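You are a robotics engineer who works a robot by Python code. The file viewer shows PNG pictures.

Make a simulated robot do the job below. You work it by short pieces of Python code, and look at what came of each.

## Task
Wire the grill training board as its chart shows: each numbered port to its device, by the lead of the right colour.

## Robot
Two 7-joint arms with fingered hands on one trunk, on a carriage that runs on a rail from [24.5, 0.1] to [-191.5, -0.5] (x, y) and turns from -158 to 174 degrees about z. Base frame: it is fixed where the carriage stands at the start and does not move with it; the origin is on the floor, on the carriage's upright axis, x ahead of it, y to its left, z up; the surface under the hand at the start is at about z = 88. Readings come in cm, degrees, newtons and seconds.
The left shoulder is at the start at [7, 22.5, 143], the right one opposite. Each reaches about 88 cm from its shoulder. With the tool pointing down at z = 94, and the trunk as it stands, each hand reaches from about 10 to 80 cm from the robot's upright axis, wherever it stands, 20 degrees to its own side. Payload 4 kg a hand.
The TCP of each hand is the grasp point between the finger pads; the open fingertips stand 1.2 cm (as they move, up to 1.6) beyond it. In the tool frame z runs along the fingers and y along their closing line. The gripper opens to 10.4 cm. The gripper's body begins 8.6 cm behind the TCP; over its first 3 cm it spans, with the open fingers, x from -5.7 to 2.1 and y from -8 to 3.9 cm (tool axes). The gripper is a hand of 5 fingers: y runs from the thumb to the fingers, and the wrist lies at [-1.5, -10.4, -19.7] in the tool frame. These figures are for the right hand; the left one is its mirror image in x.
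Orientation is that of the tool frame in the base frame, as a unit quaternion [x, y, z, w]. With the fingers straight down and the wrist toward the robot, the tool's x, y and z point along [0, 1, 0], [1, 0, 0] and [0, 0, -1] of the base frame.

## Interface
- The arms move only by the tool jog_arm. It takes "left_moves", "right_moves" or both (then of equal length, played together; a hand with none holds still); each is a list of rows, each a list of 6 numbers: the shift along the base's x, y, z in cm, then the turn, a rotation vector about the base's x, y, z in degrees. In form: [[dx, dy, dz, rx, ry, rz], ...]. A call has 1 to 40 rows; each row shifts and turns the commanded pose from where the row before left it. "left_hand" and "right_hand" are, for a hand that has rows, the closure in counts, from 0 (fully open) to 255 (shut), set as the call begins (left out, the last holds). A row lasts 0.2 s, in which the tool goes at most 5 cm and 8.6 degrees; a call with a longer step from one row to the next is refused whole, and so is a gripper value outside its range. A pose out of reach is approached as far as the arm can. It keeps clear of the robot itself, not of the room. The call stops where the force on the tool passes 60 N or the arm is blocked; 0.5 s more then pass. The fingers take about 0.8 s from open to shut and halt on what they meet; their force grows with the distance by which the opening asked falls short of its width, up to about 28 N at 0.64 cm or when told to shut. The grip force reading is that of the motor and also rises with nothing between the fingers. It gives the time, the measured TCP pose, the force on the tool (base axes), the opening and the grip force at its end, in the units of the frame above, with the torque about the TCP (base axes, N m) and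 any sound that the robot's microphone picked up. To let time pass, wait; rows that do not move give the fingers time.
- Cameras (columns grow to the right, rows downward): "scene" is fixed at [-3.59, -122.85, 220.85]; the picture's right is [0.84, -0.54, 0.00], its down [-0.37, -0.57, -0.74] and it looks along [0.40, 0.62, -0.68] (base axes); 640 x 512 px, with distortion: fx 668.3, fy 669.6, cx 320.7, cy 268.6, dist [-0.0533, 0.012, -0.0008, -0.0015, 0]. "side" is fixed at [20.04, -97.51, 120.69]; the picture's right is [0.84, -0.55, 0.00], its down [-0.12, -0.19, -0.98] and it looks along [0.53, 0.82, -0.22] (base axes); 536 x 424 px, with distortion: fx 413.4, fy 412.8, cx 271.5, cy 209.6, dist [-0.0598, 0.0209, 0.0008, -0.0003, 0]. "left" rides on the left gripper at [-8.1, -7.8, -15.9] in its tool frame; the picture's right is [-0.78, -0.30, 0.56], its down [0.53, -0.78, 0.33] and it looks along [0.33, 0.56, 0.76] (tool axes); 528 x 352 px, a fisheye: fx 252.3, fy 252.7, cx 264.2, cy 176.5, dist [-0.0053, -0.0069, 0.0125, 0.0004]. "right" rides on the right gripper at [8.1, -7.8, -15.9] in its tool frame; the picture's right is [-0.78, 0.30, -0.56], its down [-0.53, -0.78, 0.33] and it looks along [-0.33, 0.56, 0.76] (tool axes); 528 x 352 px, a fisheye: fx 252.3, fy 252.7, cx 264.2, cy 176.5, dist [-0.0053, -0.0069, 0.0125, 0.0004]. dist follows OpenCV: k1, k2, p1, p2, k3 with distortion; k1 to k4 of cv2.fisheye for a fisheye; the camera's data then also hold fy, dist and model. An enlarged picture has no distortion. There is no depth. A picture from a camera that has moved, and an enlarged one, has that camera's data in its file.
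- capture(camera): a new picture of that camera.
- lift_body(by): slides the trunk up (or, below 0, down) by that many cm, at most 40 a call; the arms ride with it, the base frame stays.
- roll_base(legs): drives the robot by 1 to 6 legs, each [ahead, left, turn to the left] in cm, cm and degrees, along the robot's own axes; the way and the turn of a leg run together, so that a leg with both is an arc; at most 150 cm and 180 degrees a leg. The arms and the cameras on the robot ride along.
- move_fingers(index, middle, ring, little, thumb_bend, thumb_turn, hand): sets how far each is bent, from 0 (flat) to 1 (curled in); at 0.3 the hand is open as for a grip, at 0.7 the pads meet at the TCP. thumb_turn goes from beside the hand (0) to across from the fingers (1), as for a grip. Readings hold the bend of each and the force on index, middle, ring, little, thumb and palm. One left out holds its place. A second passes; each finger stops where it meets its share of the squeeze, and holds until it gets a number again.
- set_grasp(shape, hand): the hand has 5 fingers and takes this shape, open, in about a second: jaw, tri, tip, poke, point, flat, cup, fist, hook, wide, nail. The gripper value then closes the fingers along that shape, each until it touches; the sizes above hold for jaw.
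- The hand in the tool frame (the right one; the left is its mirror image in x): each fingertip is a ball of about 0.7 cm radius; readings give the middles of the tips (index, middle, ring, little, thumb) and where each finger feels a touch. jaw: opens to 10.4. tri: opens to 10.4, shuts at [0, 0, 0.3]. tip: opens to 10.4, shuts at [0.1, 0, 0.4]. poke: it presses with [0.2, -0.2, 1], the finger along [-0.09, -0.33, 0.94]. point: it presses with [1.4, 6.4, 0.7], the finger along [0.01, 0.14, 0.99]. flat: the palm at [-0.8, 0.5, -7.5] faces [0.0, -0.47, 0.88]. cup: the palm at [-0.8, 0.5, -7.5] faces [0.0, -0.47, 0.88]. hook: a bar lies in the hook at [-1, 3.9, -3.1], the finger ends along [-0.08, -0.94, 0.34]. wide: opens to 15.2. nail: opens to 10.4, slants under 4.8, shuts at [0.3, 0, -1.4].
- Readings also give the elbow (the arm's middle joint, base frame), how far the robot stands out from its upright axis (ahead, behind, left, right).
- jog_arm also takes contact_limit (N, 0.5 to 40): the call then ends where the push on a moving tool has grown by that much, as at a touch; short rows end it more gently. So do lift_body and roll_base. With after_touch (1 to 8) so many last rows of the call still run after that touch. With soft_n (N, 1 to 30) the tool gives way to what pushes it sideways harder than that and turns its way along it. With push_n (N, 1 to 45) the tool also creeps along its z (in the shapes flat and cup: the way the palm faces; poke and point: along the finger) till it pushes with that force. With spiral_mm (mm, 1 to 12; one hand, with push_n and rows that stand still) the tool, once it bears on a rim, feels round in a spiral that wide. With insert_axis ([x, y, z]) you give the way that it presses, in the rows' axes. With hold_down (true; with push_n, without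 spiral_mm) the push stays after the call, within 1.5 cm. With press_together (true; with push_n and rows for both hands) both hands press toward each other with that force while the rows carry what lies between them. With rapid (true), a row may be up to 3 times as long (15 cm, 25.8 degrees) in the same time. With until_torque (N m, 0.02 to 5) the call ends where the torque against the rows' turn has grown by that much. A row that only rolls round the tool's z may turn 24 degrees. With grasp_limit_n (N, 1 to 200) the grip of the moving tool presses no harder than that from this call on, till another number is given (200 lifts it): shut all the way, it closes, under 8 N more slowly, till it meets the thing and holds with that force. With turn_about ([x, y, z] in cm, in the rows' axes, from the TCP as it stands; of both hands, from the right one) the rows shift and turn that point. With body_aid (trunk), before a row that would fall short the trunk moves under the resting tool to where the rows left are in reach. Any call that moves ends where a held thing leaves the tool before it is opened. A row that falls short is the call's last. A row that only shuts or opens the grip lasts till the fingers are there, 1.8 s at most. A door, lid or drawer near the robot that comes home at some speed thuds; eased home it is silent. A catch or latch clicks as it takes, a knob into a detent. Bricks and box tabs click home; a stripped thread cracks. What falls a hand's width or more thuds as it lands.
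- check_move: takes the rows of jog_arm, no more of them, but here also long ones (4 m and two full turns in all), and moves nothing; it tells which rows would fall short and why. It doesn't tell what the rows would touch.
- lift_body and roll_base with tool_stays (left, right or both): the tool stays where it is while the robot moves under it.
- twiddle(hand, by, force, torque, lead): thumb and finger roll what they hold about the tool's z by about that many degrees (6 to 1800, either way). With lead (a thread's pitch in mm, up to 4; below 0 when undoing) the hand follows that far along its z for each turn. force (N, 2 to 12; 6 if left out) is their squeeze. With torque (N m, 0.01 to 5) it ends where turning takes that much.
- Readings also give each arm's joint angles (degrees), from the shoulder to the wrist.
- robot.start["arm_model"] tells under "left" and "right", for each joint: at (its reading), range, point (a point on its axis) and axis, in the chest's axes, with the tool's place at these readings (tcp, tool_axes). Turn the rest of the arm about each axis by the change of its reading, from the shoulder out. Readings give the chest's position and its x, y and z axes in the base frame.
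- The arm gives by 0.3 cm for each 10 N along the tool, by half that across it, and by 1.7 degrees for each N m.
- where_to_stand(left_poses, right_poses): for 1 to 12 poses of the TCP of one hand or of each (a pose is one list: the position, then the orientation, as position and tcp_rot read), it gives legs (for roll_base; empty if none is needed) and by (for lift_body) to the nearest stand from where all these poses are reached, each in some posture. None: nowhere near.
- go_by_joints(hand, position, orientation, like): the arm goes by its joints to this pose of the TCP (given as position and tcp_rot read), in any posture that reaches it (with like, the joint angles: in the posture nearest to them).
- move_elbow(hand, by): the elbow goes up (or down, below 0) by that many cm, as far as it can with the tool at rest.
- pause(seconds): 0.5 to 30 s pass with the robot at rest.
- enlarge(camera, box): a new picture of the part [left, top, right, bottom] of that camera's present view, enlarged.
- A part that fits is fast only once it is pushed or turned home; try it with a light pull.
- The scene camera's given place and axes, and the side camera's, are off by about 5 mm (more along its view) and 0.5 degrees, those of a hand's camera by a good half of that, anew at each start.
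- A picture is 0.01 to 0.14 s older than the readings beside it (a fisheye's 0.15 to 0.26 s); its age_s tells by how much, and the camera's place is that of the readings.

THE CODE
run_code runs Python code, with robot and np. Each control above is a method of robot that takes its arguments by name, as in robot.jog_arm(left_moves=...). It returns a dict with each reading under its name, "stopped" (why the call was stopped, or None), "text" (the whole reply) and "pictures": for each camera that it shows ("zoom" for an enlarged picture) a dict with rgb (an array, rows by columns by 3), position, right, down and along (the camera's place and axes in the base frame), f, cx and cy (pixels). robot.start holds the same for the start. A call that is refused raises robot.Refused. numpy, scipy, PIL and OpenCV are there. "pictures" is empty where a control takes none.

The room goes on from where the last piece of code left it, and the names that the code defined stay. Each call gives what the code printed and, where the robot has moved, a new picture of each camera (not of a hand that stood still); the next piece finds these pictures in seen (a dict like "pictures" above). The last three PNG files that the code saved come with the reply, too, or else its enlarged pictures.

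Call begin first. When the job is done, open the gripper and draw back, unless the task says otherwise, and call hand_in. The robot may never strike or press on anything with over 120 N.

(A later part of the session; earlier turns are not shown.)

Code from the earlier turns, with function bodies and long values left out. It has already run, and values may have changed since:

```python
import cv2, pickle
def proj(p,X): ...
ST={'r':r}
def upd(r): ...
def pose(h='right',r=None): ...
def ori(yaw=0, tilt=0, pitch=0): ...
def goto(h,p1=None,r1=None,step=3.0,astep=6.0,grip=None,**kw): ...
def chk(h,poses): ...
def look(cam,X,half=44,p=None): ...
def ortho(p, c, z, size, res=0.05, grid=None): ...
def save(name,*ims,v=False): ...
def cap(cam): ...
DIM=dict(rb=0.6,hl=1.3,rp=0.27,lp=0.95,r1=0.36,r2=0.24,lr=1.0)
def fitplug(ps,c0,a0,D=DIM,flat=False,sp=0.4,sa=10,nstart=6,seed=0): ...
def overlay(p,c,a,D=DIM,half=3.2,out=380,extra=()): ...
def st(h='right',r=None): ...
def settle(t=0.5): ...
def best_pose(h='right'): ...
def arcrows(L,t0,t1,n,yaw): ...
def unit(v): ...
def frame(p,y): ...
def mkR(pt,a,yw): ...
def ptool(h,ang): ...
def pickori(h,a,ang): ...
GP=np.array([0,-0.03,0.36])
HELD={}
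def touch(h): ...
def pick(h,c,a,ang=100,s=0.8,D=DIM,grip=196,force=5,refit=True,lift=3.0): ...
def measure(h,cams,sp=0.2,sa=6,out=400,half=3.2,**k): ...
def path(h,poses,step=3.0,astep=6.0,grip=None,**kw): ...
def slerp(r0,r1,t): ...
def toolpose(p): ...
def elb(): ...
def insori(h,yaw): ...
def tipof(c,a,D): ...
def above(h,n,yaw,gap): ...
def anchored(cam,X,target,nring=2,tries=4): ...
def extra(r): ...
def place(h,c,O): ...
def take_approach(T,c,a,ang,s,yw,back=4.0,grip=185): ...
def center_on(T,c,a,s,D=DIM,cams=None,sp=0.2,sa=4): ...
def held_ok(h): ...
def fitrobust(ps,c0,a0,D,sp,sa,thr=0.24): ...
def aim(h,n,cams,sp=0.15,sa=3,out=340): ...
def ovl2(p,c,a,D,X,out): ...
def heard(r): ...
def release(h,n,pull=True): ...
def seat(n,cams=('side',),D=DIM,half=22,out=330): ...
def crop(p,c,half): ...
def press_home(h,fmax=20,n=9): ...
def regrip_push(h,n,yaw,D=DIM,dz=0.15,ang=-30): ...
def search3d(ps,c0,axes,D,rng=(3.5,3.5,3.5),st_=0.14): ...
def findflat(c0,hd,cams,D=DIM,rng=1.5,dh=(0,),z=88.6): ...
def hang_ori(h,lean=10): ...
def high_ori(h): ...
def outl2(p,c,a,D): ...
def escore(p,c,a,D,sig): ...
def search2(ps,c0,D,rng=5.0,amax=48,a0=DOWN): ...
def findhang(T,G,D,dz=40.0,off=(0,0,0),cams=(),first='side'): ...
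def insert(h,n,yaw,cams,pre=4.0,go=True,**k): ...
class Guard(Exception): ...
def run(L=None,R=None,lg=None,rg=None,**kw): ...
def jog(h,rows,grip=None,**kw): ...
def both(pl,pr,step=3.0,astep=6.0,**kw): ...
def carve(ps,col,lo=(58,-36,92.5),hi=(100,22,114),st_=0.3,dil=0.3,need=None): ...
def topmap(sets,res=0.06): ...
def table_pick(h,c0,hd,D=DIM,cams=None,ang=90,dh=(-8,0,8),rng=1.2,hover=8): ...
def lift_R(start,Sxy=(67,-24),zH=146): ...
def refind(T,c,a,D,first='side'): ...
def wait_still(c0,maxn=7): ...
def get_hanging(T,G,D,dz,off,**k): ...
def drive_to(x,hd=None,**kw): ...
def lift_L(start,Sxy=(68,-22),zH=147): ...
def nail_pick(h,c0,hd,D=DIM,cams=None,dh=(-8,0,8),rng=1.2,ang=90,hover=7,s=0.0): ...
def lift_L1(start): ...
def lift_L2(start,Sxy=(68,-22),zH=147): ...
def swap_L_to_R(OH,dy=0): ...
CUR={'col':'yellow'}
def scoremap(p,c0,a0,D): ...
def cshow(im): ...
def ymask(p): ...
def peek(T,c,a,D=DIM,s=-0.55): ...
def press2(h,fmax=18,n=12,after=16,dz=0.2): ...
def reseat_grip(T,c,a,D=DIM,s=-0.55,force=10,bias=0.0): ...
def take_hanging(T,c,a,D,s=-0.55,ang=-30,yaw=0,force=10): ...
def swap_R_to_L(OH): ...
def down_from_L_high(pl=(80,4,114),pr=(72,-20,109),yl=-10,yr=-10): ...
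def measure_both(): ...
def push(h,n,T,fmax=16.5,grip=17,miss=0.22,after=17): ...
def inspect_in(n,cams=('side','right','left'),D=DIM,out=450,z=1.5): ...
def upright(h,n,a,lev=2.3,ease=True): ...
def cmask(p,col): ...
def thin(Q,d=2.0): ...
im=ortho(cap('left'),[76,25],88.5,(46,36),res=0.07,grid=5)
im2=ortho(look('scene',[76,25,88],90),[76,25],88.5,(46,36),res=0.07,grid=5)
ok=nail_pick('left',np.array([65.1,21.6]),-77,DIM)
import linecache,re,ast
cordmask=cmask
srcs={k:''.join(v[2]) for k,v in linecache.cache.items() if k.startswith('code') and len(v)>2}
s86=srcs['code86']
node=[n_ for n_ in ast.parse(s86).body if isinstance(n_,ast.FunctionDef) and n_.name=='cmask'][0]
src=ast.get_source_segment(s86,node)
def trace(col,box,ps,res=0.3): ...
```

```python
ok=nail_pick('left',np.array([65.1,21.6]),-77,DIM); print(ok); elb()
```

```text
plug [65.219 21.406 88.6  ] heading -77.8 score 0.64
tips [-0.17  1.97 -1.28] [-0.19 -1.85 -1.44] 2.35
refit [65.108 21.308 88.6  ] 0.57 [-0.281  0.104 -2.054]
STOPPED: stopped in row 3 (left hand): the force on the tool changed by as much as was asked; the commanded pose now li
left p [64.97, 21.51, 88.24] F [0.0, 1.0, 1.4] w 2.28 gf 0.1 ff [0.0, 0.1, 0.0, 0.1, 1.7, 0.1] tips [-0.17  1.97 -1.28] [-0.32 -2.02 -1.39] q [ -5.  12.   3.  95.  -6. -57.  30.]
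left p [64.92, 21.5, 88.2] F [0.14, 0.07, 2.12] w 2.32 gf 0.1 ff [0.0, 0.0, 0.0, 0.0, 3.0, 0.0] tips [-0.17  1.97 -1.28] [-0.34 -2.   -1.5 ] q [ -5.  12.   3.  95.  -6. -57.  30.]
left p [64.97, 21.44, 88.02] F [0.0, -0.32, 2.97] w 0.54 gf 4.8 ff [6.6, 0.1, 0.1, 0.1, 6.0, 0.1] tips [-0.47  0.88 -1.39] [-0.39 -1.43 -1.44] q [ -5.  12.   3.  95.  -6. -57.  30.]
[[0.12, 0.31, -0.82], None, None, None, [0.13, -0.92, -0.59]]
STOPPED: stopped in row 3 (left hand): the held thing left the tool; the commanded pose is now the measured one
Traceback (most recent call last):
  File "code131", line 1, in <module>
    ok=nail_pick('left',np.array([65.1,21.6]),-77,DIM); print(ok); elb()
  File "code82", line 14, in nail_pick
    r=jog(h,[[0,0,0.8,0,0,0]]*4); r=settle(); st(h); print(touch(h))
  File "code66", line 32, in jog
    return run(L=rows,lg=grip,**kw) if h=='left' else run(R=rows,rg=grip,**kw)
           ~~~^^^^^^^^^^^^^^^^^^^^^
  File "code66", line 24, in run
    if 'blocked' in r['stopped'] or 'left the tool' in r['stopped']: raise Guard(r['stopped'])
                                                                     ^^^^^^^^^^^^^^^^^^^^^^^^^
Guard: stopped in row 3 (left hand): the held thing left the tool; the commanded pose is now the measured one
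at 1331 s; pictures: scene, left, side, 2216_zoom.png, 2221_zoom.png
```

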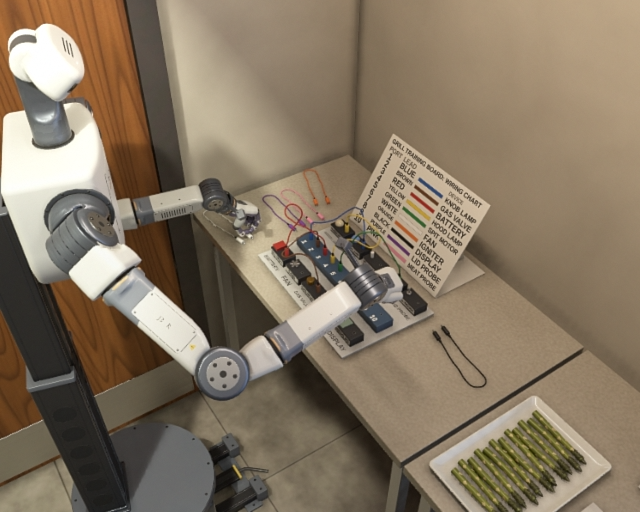

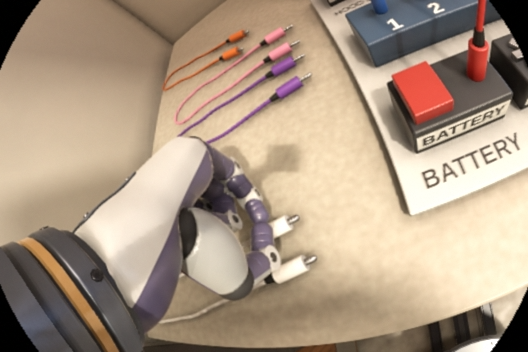

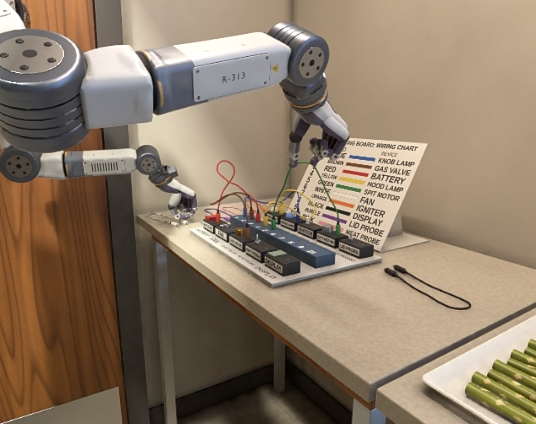

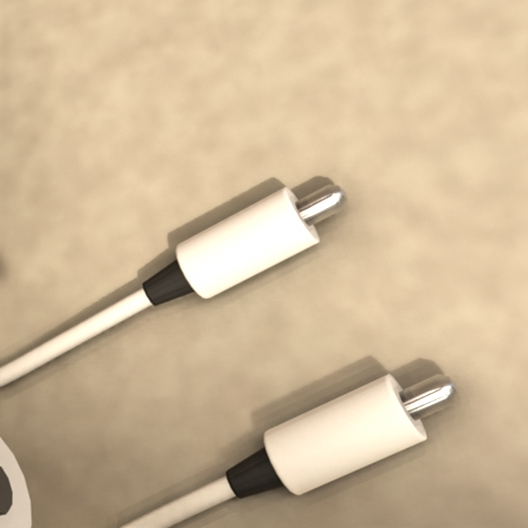

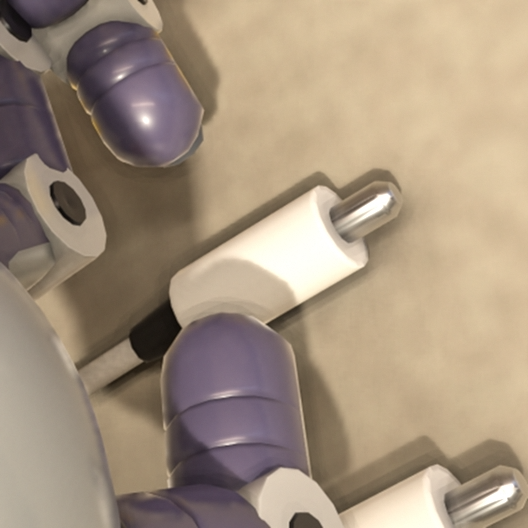

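```python
r=jog('left',[[0,0,1.5,0,0,0]]*3)
ok=nail_pick('left',np.array([61.2,20.8]),-77,DIM); print(ok); elb()
```

```text
plug [61.312 20.66  88.6  ] heading -74.5 score 0.50
tips [-0.21  1.93 -1.46] [-0.24 -1.94 -1.49] 2.33
refit [61.354 20.531 88.6  ] 0.52 [ 0.237 -0.011 -1.982]
STOPPED: stopped in row 3 (left hand): the force on the tool changed by as much as was asked; the commanded pose now li
left p [61.46, 20.9, 88.22] F [0.3, 0.6, 2.1] w 2.29 gf 0.1 ff [2.4, 0.0, 0.0, 0.0, 0.1, 0.1] tips [-0.21  1.9  -1.25] [-0.24 -1.94 -1.49] q [-10.  11.   1. 100. -10. -59.  37.]
left p [61.33, 20.68, 88.09] F [-0.28, 0.23, 2.1] w 2.41 gf 0.0 ff [3.2, 0.0, 0.1, 0.0, 0.0, 0.0] tips [-0.25  1.87 -1.48] [-0.24 -1.94 -1.49] q [-10.  11.   1. 100. -11. -59.  37.]
left p [61.38, 20.77, 88.05] F [-0.17, -0.46, 2.03] w 0.51 gf 5.3 ff [6.3, 0.0, 0.0, 0.0, 5.8, 0.0] tips [-0.35  0.83 -1.29] [-0.29 -1.46 -1.4 ] q [-10.  11.   1. 100. -11. -59.  37.]
[[0.08, 0.32, -0.72], None, None, None, [0.11, -0.91, -0.66]]
left p [61.36, 20.76, 91.02] F [-0.43, 0.14, -0.38] w 0.5 gf 4.9 ff [5.3, 0.0, 0.0, 0.1, 5.3, 0.0] tips [-0.38  0.98 -1.29] [-0.25 -1.39 -1.51] q [-10.  13.   0. 105.  -9. -64.  38.]
[[0.05, 0.35, -0.71], None, None, None, [0.12, -0.81, -0.71]]
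plug [60.903 20.375 91.702] [ 0.22  -0.976  0.008] score 0.56 [0.54] in tool [-0.196 -0.557 -0.69 ] [-0.999 -0.048 -0.014] angle -90.8
True
elbows L [20.08, 28.51, 110.06] R [23.88, -48.08, 123.08] out [69.4, 219.0, 39.4, 68.8] qL [-10.  13.   0. 105.  -9. -64.  38.]
at 1348 s; pictures: scene, left, side, a.png
```

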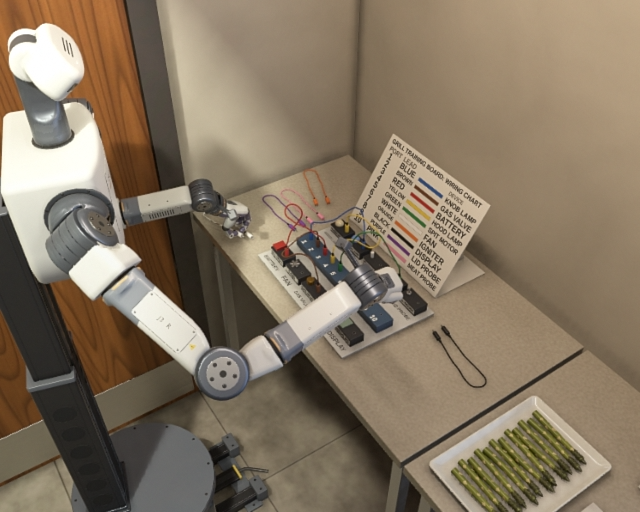

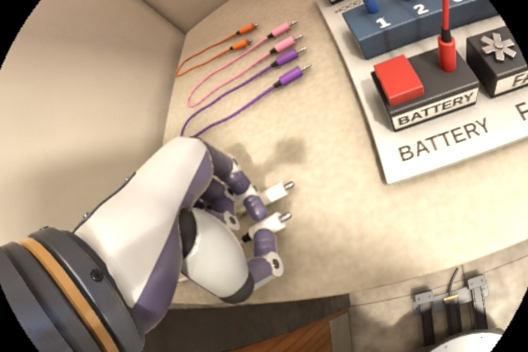

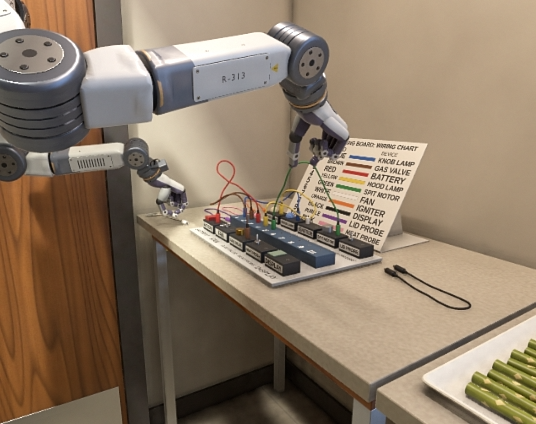

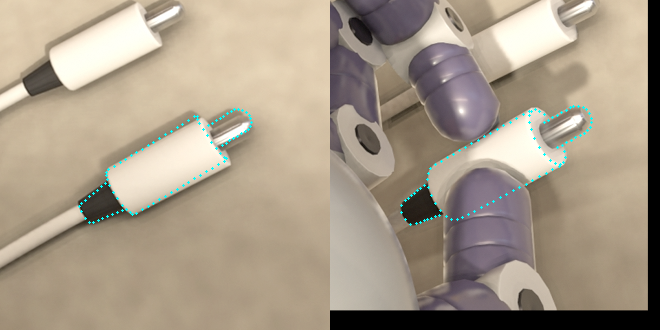

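```python
P,R=pose('left')
r=goto('left',[60.3,16.3,89.6],R,step=0.8); r=jog('left',[[0,0,-0.3,0,0,0]]*7,contact_limit=2); st('left')
r=jog('left',[[0]*6]*4,grip=205); r=jog('left',[[0,0,1.0,0,0,0]]*4); HELD.pop('left',None)
ok=nail_pick('left',np.array([60.0,16.2]),-77,DIM,dh=(-16,-8,0,8,16),rng=1.8); print(ok); elb()
```

```text
STOPPED: stopped in row 7 (left hand): the force on the tool changed by as much as was asked; the commanded pose now li
left p [60.3, 16.3, 88.01] F [0.6, 0.6, 0.2] w 0.54 gf 4.9 ff [6.0, 0.0, 0.0, 0.1, 6.2, 0.0] tips [-0.47  0.78 -1.42] [-0.2  -1.34 -1.41] q [ -9.  13.  -8. 101. -15. -63.  47.]
plug [59.914 16.099 88.6  ] heading -73.4 score 0.53
tips [-0.23  1.91 -1.4 ] [-0.25 -1.99 -1.55] 2.39
refit [60.056 15.976 88.6  ] 0.52 [ 0.173 -0.486 -2.189]
STOPPED: stopped in row 8 (left hand): the force on the tool changed by as much as was asked; the commanded pose now li
left p [59.95, 16.09, 87.25] F [0.4, 0.9, 0.1] w 2.4 gf 0.0 ff [0.8, 0.0, 0.0, 0.0, 0.1, 0.0] tips [-0.32  1.87 -1.4 ] [-0.25 -1.99 -1.55] q [-10.  12.  -8. 100. -16. -62.  48.]
left p [60.0, 16.17, 87.35] F [0.74, 0.47, 2.15] w 2.28 gf 0.0 ff [4.2, 0.0, 0.1, 0.0, 0.0, 0.0] tips [-0.23  1.85 -1.38] [-0.25 -1.99 -1.55] q [-10.  12.  -8. 100. -17. -61.  48.]
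left p [60.01, 16.21, 87.32] F [0.63, 0.18, 2.3] w 0.88 gf 4.8 ff [6.3, 0.0, 0.0, 0.1, 3.1, 0.0] tips [-0.35  1.01 -1.35] [-0.24 -1.31 -1.65] q [-10.  12.  -8. 100. -16. -61.  48.]
[[-0.46, 0.92, -1.08], None, None, None, [-0.27, -0.7, -1.31]]
left p [60.08, 16.28, 90.25] F [-0.42, -0.43, 0.25] w 0.76 gf 5.0 ff [3.8, 0.0, 0.1, 0.1, 3.6, 0.0] tips [-0.37  0.96 -1.4 ] [-0.34 -1.36 -1.53] q [-10.  12.  -7. 106. -15. -66.  45.]
[[-0.43, 0.53, -1.36], None, None, None, [-0.28, -0.76, -1.48]]
plug [59.776 15.891 91.412] [ 0.254 -0.967 -0.012] score 0.61 [0.58] in tool [-0.248 -0.381 -1.196] [-0.999 -0.032  0.013] angle -89.3
True
elbows L [20.15, 27.66, 109.42] R [23.88, -48.08, 123.08] out [69.4, 219.0, 35.3, 68.8] qL [-10.  12.  -7. 106. -15. -66.  45.]
at 1371 s; pictures: scene, left, side, a.png
```

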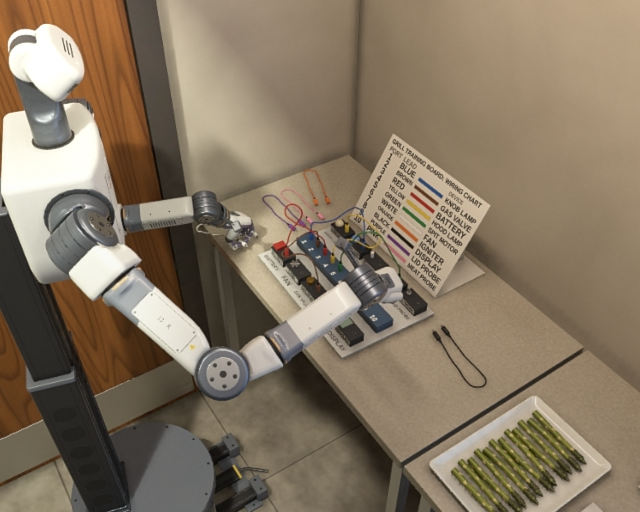

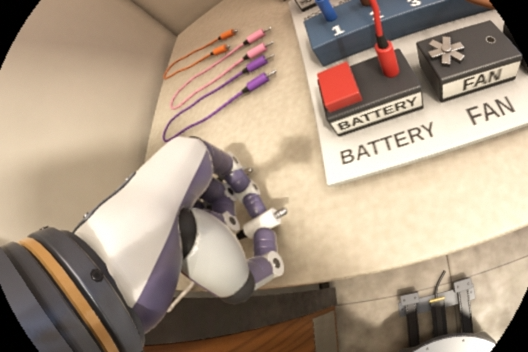

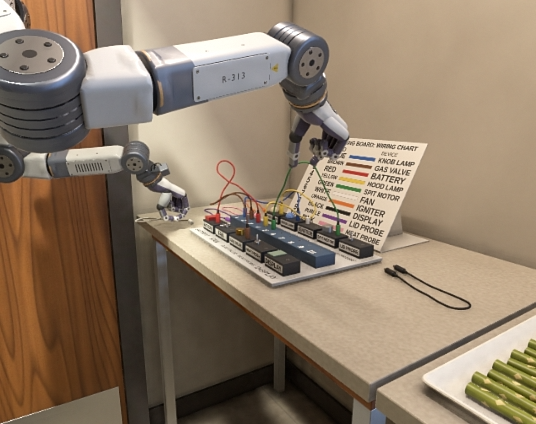

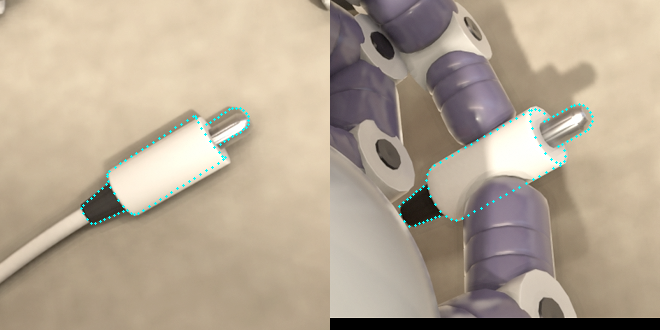

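```python
x,y=63,17
tx=chk('left',[([x+1,y+2,100],ori(0,-28)),([x+2,y+3,111],ori(30,-58)),([x+3,y+2,121],ori(55,-78))])['text']; print(tx[:200])
if 'every row' in tx:
    t=lift_L1((x,y)); save('a.png',*t)
```

```text
every row is in reach
left fingertips at the last pose, as now bent (base frame): [[65.4, 20.5, 121.7], [61.0, 22.0, 121.3], [60.1, 22.4, 119.9], [59.4, 22.8, 118.9], [64.0, 18.7, 121.7]]
Traceback (most recent call last):
  File "code83", line 4, in lift_L1
    r=path('left',[([x+1,y+2,100],ori(0,-28)),([x+2,y+3,111],ori(30,-58)),([x+3,y+2,121],ori(55,-78))],step=2.0,astep=5); r=settle(); elb(); st('left'); print(touch('left'))
  File "code36", line 7, in path
    r=jog(h,rows[i:i+40],grip,**kw)
  File "code66", line 32, in jog
    return run(L=rows,lg=grip,**kw) if h=='left' else run(R=rows,rg=grip,**kw)
           ~~~^^^^^^^^^^^^^^^^^^^^^
  File "code66", line 29, in run
    if e[1]>32.3: raise Guard('left elbow near the wall: %s'%e)
                  ^^^^^^^^^^^^^^^^^^^^^^^^^^^^^^^^^^^^^^^^^^^^^
Guard: left elbow near the wall: [20.9, 32.86, 111.06]
at 1373 s; pictures: scene, left, side
```

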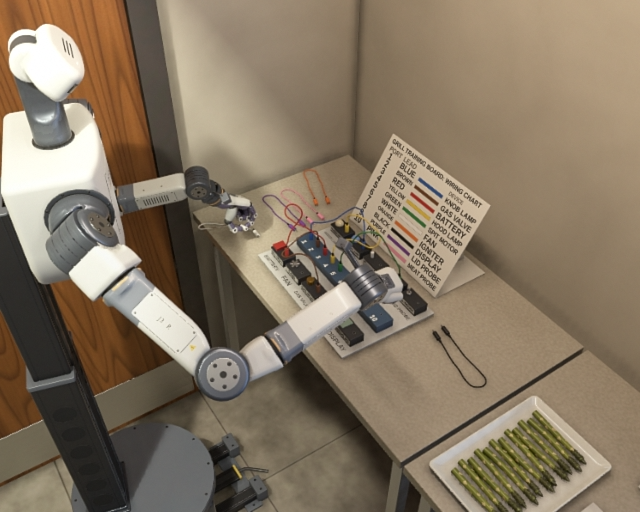

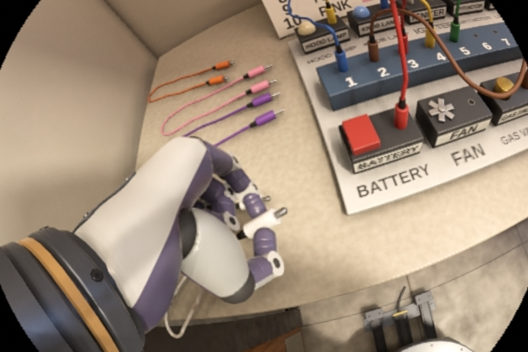

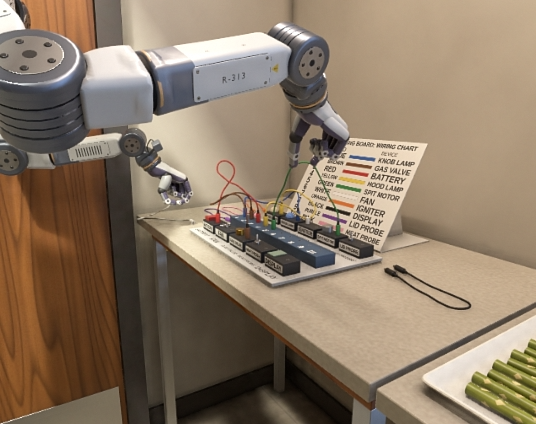

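```python
r=upd(robot.move_elbow(hand='left',by=-5)); elb(); st('left')
x,y=66,17
for P_,O_ in [([x+1,y+1,101],ori(20,-28)),([x+2,y+2,111],ori(42,-58)),([x+3,y+2,121],ori(58,-78))]:
    r=path('left',[(P_,O_)],step=2.0,astep=5); elb()
    if r['left_elbow'][1]>29: r=upd(robot.move_elbow(hand='left',by=-4)); elb()
r=settle(); st('left'); print(touch('left'))
c1,a1,t=measure('left',['left'],out=330,sp=0.12,sa=6); save('a.png',*t)
```

```text
elbows L [19.49, 26.57, 109.43] R [23.88, -48.08, 123.08] out [69.4, 219.0, 38.1, 68.8] qL [-10.   9.   8. 110.   8. -64.  25.]
left p [61.61, 17.59, 94.49] F [0.3, -0.1, -0.9] w 0.76 gf 5.1 ff [3.8, 0.0, 0.0, 0.0, 3.6, 0.1] tips [-0.37  0.96 -1.4 ] [-0.34 -1.36 -1.53] q [-10.   9.   8. 110.   8. -64.  25.]
elbows L [22.34, 27.62, 109.41] R [23.88, -48.08, 123.08] out [69.5, 219.0, 40.7, 68.8] qL [ -6.  12.  12. 111.  18. -63.  36.]
elbows L [18.21, 28.6, 110.18] R [23.88, -48.08, 123.08] out [69.4, 219.0, 41.1, 68.8] qL [-13.  11.  15. 123.  14. -47.  71.]
elbows L [18.64, 25.94, 109.45] R [23.88, -48.08, 123.08] out [69.5, 219.0, 40.1, 68.8] qL [-12.   8.  10. 130. -15. -42. 105.]
left p [68.93, 19.16, 121.0] F [-0.19, 0.1, -0.47] w 0.76 gf 5.1 ff [3.9, 0.0, 0.1, 0.0, 3.7, 0.0] tips [-0.37  0.96 -1.4 ] [-0.34 -1.36 -1.53] q [-12.   8.  10. 130. -15. -42. 105.]
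[[-0.37, 0.4, -1.35], None, None, None, [-0.29, -0.73, -1.28]]
plug [ 67.826  19.514 121.515] [ 0.134 -0.116  0.984] score 0.52 [0.5] in tool [-0.282 -0.389 -1.28 ] [-0.999 -0.024 -0.032] angle -91.8
at 1391 s; pictures: scene, left, side, a.png
```

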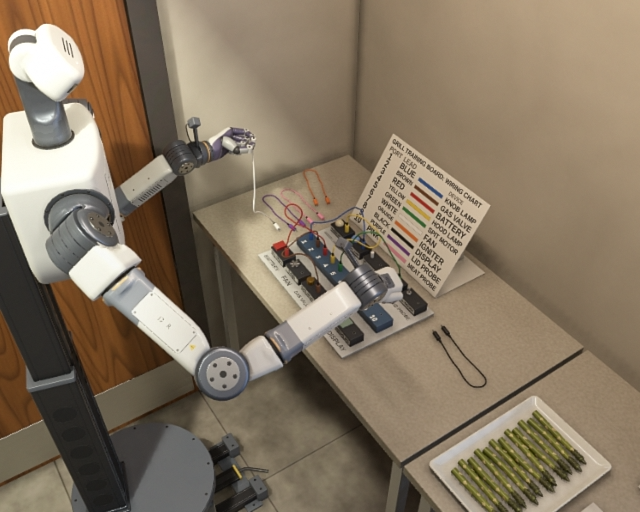

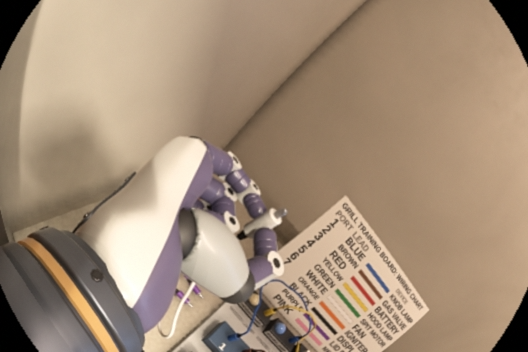

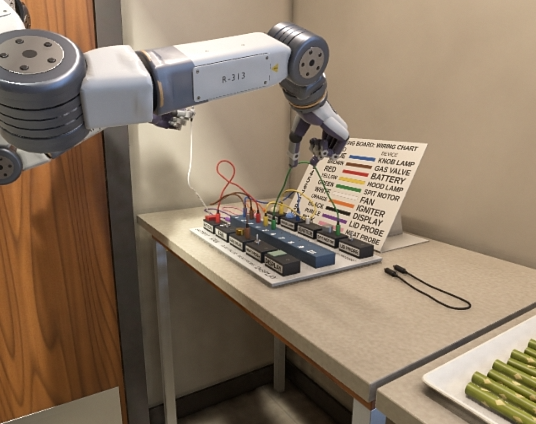

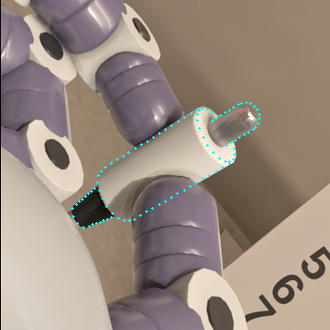

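```python
r=goto('right',[65,-37,110],ori(0,30),grip=180); r=upd(robot.move_elbow(hand='right',by=-8))
OH=lift_L2((66,18),Sxy=(67,-24)); print(touch('left')); r=settle(3)
ok=get_hanging('right','left',DIM,39.3,(0,1.0,0)); print(ok); elb()
```

```text
elbows L [49.71, 28.72, 125.08] R [26.09, -36.52, 115.46] out [68.2, 219.0, 44.9, 68.8] qL [  50.   27.    4.  136.    9. -109.   99.]
elbows L [52.58, 18.23, 127.53] R [26.21, -36.66, 115.53] out [68.2, 219.0, 35.1, 68.8] qL [ 61.  12. -40. 106.  29. -65. 108.]
left p [66.75, -23.89, 146.92] F [0.1, -0.6, 0.6] w 0.75 gf 4.5 ff [3.6, 0.0, 0.0, 0.0, 3.5, 0.0] tips [-0.37  0.96 -1.4 ] [-0.34 -1.36 -1.53] q [ 61.  12. -40. 106.  29. -65. 108.]
[[-0.36, 0.46, -1.32], None, None, None, [-0.26, -0.67, -1.42]]
still [0]
search [ 67.02  -21.447 107.409] [ 0.015  0.035 -0.999] 0.52 rel [  0.25    2.453 -39.501]
hang [ 67.033 -21.459 107.394] [-0.001  0.024 -1.   ] [0.54, 0.59]
err tool [-0.028 -0.061 -0.045] outward -0.05 score 0.51 tips [-0.04  2.19  0.39] [-0.05 -2.24  0.32]
err tool [-0.258 -0.015 -0.094] outward -0.27 score 0.50 tips [0.  1.7 0.4] [-0.01 -1.81  0.31]
err tool [-0.048 -0.003 -0.001] outward -0.04 score 0.50 tips [0.  1.7 0.4] [-0.01 -1.81  0.31]
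right p [66.96, -21.8, 108.21] F [-0.08, 0.09, 0.15] w 1.18 gf 3.2 ff [3.0, 0.1, 0.1, 0.1, 2.9, 0.0] tips [0.14 1.11 0.41] [-0.02 -1.33  0.19] q [ 28.  12. -17.  88.  44. -71.  14.]
right p [66.96, -21.79, 108.21] F [0.01, -0.13, 0.21] w 0.75 gf 10.2 ff [9.0, 0.1, 0.1, 0.0, 9.2, 0.0] tips [0.25 1.12 0.37] [-0.03 -1.15  0.27] q [ 28.  12. -17.  88.  44. -71.  14.]
[[0.22, 0.59, 0.35], None, None, None, [0.08, -0.56, 0.26]]
True
elbows L [52.46, 17.87, 127.8] R [26.14, -34.23, 114.46] out [66.7, 219.0, 35.2, 68.8] qL [ 61.  12. -40. 107.  29. -65. 108.]
at 1440 s; pictures: scene, right, left, side, a.png
```

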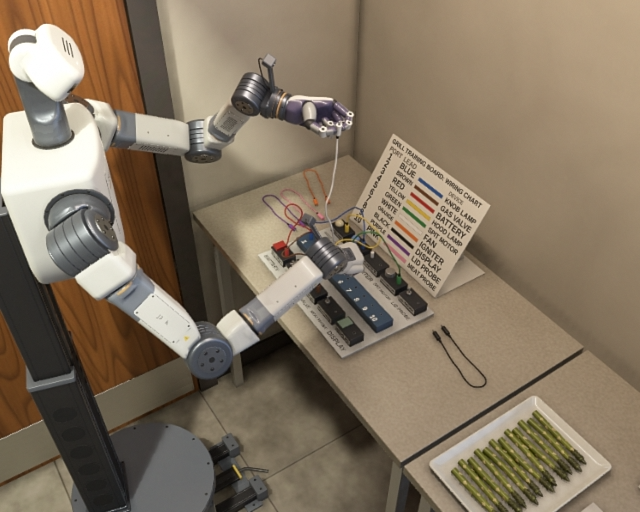

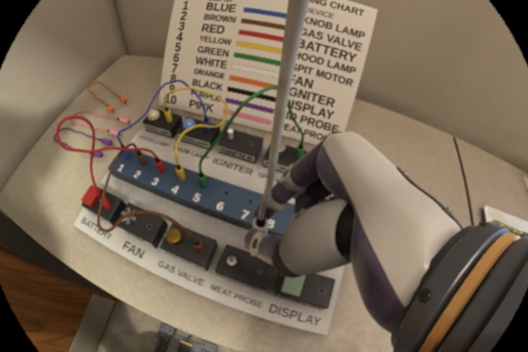

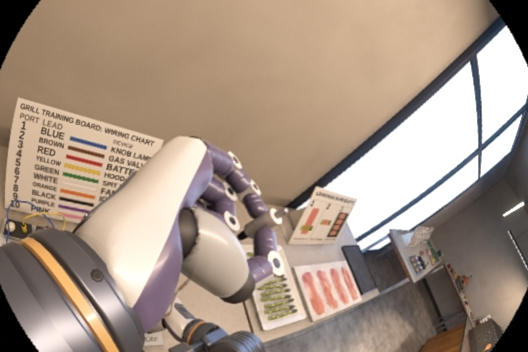

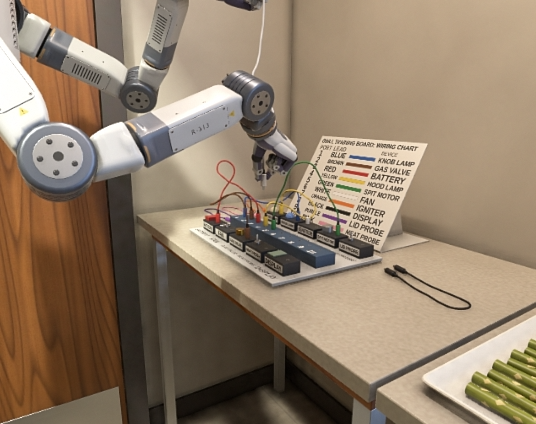

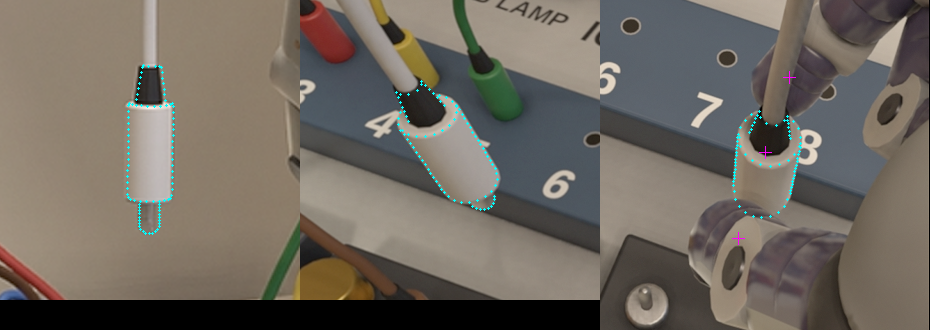

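```python
r=jog('left',[[0,0,-1,0,0,0]]*2)
swap_L_to_R(OH); r=settle(3)
ok=get_hanging('left','right',DIM,36,(-6,0,0)); print(ok); elb()
```

```text
elbows L [35.61, 22.92, 111.63] R [36.12, -43.88, 132.15] out [67.6, 219.0, 35.5, 68.8] qL [ 18.  12. -28. 107.  26. -38.  79.]
right p [70.94, -25.33, 143.01] F [-0.2, -0.3, -1.1] w 0.87 gf 4.4 ff [4.2, 0.0, 0.0, 0.0, 4.2, 0.0] tips [0.03 1.09 0.4 ] [ 0.07 -1.16  0.28] q [ 67.  24. -27.  91.  76. -80. -78.]
elbows L [40.97, 23.21, 114.74] R [36.12, -43.88, 132.15] out [67.6, 219.0, 37.5, 68.8] qL [ 29.  16. -42. 103.  11. -72.  73.]
still [0]
search [ 67.677 -25.072 104.821] [-0.071  0.338 -0.939] 0.5 rel [ -3.363   0.298 -38.149]
hang [ 67.666 -25.105 104.871] [-0.085  0.323 -0.943] [0.62, 0.57]
err tool [ 0.003  0.016 -0.068] outward -0.04 score 0.53 tips [-0.03  2.14  0.44] [-0.04 -2.25  0.25]
err tool [-0.027 -0.254 -0.01 ] outward 0.02 score 0.51 tips [-0.06  1.66  0.39] [ 0.07 -1.8   0.26]
err tool [-0.017  0.045  0.053] outward 0.04 score 0.51 tips [-0.06  1.66  0.39] [ 0.07 -1.8   0.26]
left p [67.52, -25.38, 105.78] F [-0.13, 0.02, -0.17] w 0.53 gf 3.3 ff [3.5, 0.0, 0.0, 0.0, 3.4, 0.0] tips [-0.08  1.    0.45] [-0.06 -1.3   0.24] q [ 54.  -2. -65.  68.  17. -79.  80.]
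left p [67.52, -25.38, 105.78] F [-0.02, -0.11, -0.11] w 0.54 gf 10.5 ff [8.7, 0.1, 0.0, 0.1, 8.1, 0.0] tips [-0.08  0.87  0.41] [ 0.   -1.1   0.22] q [ 54.  -2. -65.  68.  17. -79.  80.]
[[-0.19, 0.51, 0.57], None, None, None, [-0.18, -0.64, 0.4]]
True
elbows L [47.98, 9.89, 123.61] R [36.3, -43.45, 132.41] out [67.6, 219.0, 28.5, 68.8] qL [ 54.  -2. -65.  68.  17. -79.  80.]
at 1481 s; pictures: scene, right, left, side, a.png
```

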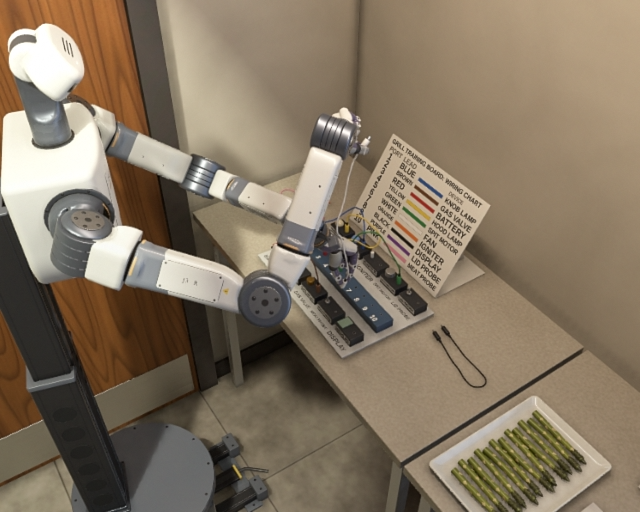

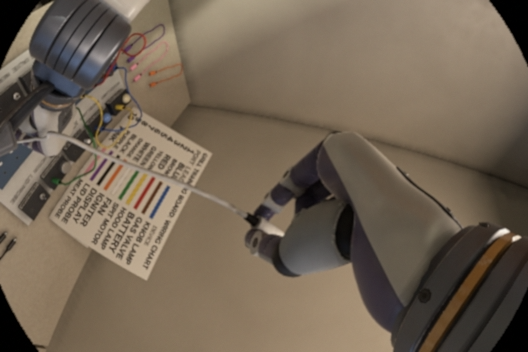

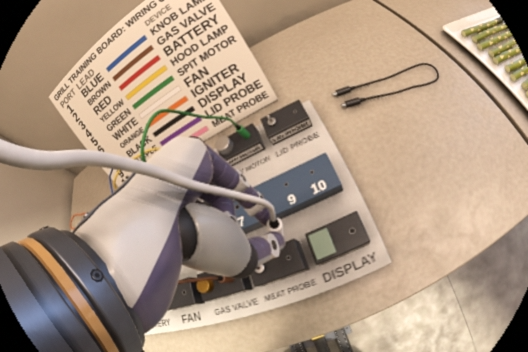

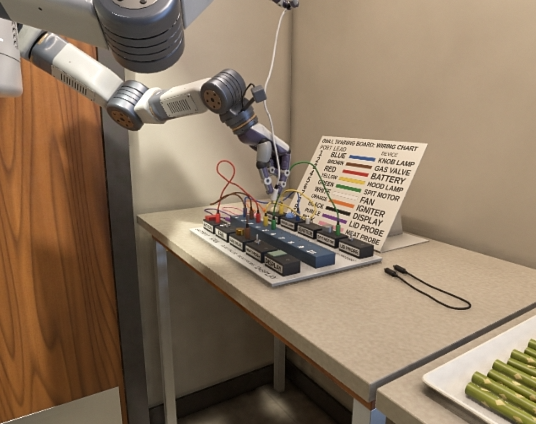

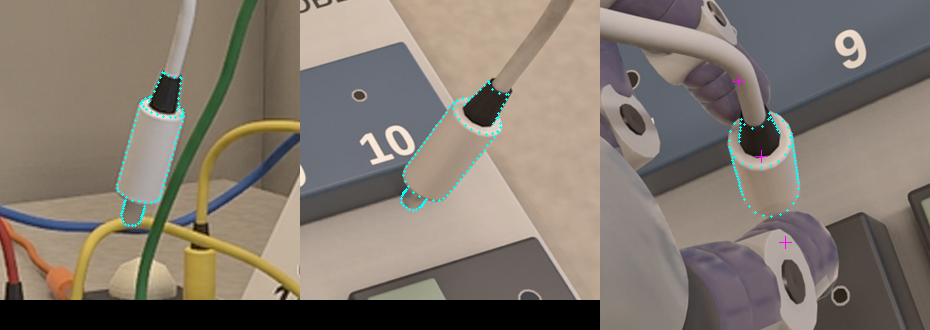

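```python
st('right'); print(touch('right')); print(HELD['right'][:2])
P,R=best_pose('right'); z=look('right',P,44); zs=look('scene',P,25)
best=[]
for ang in (-30,-10,10,30,50):
    at=ptool('right',ang); c,a,s=fitplug([z,zs],P+R.apply(GP+0.5*at),R.apply(at),DIM,sp=0.2,sa=6,nstart=3); best.append((s,c,a))
s,c,a=max(best,key=lambda b:b[0]); at=R.inv().apply(a); print(s,R.inv().apply(c-P),at,np.degrees(np.arctan2(at[0],at[2])))
save('a.png',z['rgb'],zs['rgb'],overlay(z,c,a,DIM,out=400))
```

```text
right p [71.04, -25.37, 142.97] F [-0.14, -0.06, -0.28] w 0.63 gf 10.0 ff [8.9, 0.0, 0.1, 0.0, 8.8, 0.0] tips [0.12 0.89 0.35] [ 0.06 -1.18  0.34] q [ 67.  24. -26.  91.  76. -80. -78.]
[[0.06, 0.51, 0.29], None, None, None, [-0.02, -0.61, 0.17]]
(array([-0.286, -0.057,  0.83 ]), array([-0.52 , -0.022,  0.854]))
0.1776317664572215 [0.073 0.186 0.86 ] [0.883 0.062 0.466] 62.1773557008883
at 1481 s; pictures: a.png
```

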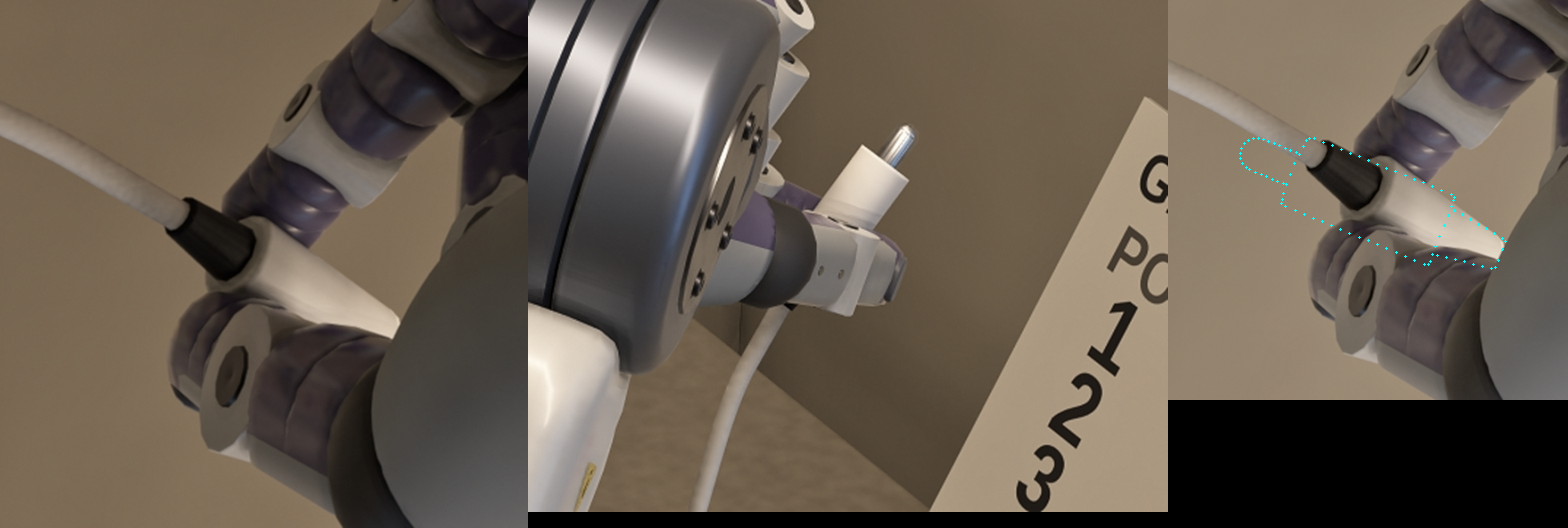

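```python
def reseat_grip(T,c,a,D=DIM,s=-0.55,force=10,bias=0.0):
    r=jog(T,[[0]*6]*3,grip=207,grasp_limit_n=force); r=settle(2.0); ims=[]
    for k in range(5):
        c2,a2,e,im=peek(T,c,a,D,s); P,R=pose(T); u=R.apply([0,0,1.]); u=unit(u-a2*(u@a2)); e=e+bias*u
        if abs(e@u)<0.07 and np.linalg.norm(e)<0.25: break
        r=jog(T,[list(e*0.75)+[0,0,0]]+[[0]*6]*2); r=settle(0.6)
    r=jog(T,[[0]*6]*6,grip=255,grasp_limit_n=7); G='left' if T=='right' else 'right'; print('other hand gf',r[G+'_grip_force'])
    r=jog(T,[[0]*6]*3,grip=255,grasp_limit_n=force); st(T); print(touch(T))
    f=np.array(ST['r'][T+'_fingertips']); at=R.inv().apply(a2); HELD[T]=(GP+[0,(f[0,1]+f[4,1])/2,0]-s*at,at,D); return im
r=jog('right',[[0,0,-1,0,0,0]]*3); r=jog('left',[[0,0,1,0,0,0]]*3)
c1,a1,t=measure('left',['left','side'],out=330,sp=0.15,sa=4); save('b.png',*t)
drive_to(23.9,tool_stays='both'); elb(); st('left'); st('right')
OL=high_ori('left'); O0=pose('right')[1]; O9=ori(0,30)
print(chk('right',[([67,-30,134],slerp(O0,O9,0.4)),([66,-32,124],slerp(O0,O9,0.8)),([66,-25,113],O9)])['text'][:150])
print(chk('left',[([69,-12,118],slerp(pose('left')[1],OL,0.5)),([71,-12,132],OL),([71,-17,142],OL)])['text'][:150])
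```

```text
plug [ 67.141 -25.644 107.753] [-0.056  0.319 -0.946] score 0.44 [0.41, 0.49] in tool [-0.054 -0.263  1.088] [0.493 0.026 0.869] angle 29.6
base [24.04, 0.18, -15.1] None L [67.53, -25.46, 108.78] R [70.98, -25.4, 140.06] [61.21, 10.71, 121.45]
elbows L [61.21, 10.71, 121.45] R [41.68, -49.01, 127.67] out [53.9, 232.7, 28.3, 73.3] qL [ 50.  -1. -74.  93.  15. -99.  95.]
left p [67.53, -25.46, 108.78] F [-0.4, -0.2, -0.6] w 0.58 gf 9.9 ff [9.4, 0.0, 0.0, 0.0, 8.7, 0.1] tips [-0.21  0.97  0.37] [ 0.1  -1.16  0.3 ] q [ 50.  -1. -74.  93.  15. -99.  95.]
right p [70.98, -25.4, 140.06] F [-0.4, 0.1, 0.0] w 0.69 gf 9.5 ff [8.8, 0.1, 0.1, 0.1, 9.0, 0.0] tips [0.12 0.89 0.35] [-0.05 -1.1   0.16] q [ 52.  38. -18. 122.  82. -82. -64.]
every row is in reach
right fingertips at the last pose, as now bent (base frame): [[66.9, -24.8, 112.7], [65.8, -28.7, 117.6], [65.6, -30.5, 117.4], 
every row is in reach
left fingertips at the last pose, as now bent (base frame): [[71.2, -18.0, 141.6], [66.6, -17.0, 146.1], [67.1, -16.8, 147.8], [
at 1487 s; pictures: scene, right, left, side, b.png
```

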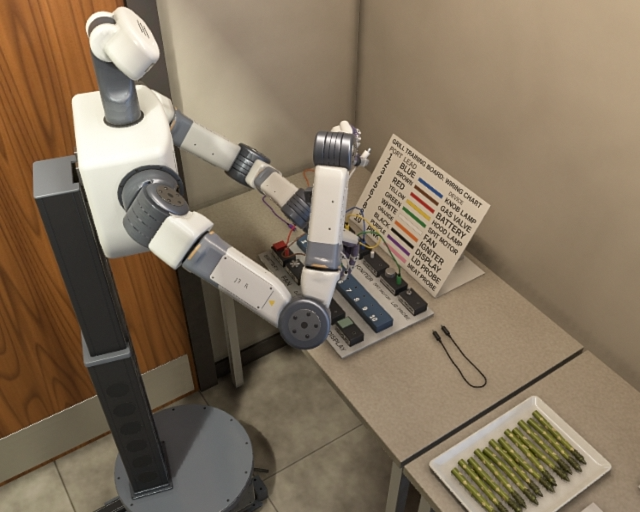

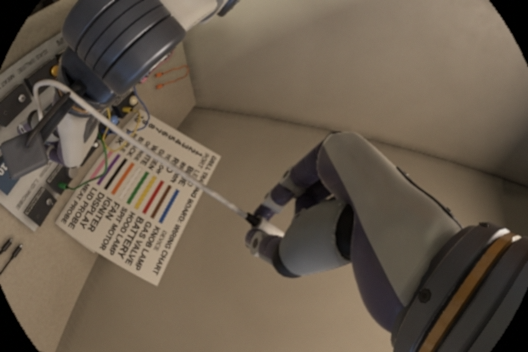

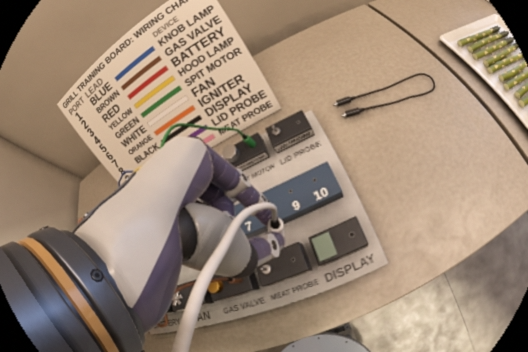

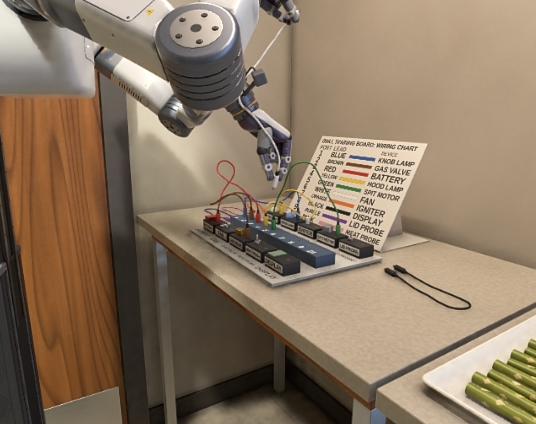

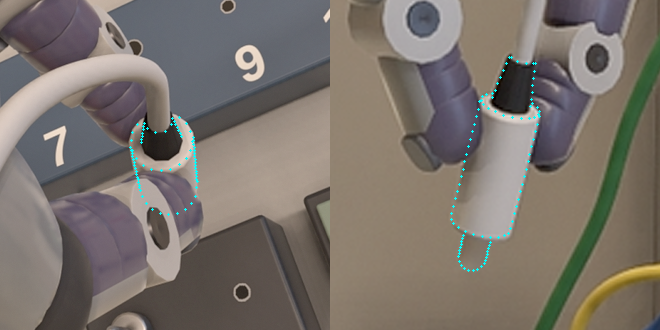

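```python
r=jog('right',[[0,0,1,0,0,0]]*6); r=settle(1.0); st('left')
r=jog('left',[[0]*6]*3,grip=190); r=settle(3)
c,a,ok,t=refind('left',np.array([67.5,-25.2,107.9]),unit([-0.08,0.32,-0.94]),DIM); print(ok)
P,R=pose('left'); print('rel tool',R.inv().apply(c-P),R.inv().apply(a))
save('a.png',*t,look('side',c+[0,0,10],60)['rgb'])
```

```text
left p [67.49, -25.46, 108.8] F [-0.47, 0.18, -0.01] w 0.59 gf 4.9 ff [4.7, 0.0, 0.0, 0.0, 4.5, 0.1] tips [-0.11  0.93  0.4 ] [ 0.   -1.3   0.29] q [ 50.  -1. -74.  93.  15. -99.  95.]
hang [ 67.343 -25.549 107.886] [-0.134  0.302 -0.944] [0.52, 0.47]
True
rel tool [ 0.1   -0.075  0.921] [ 0.479 -0.052  0.876]
at 1494 s; pictures: scene, right, left, side, a.png
```

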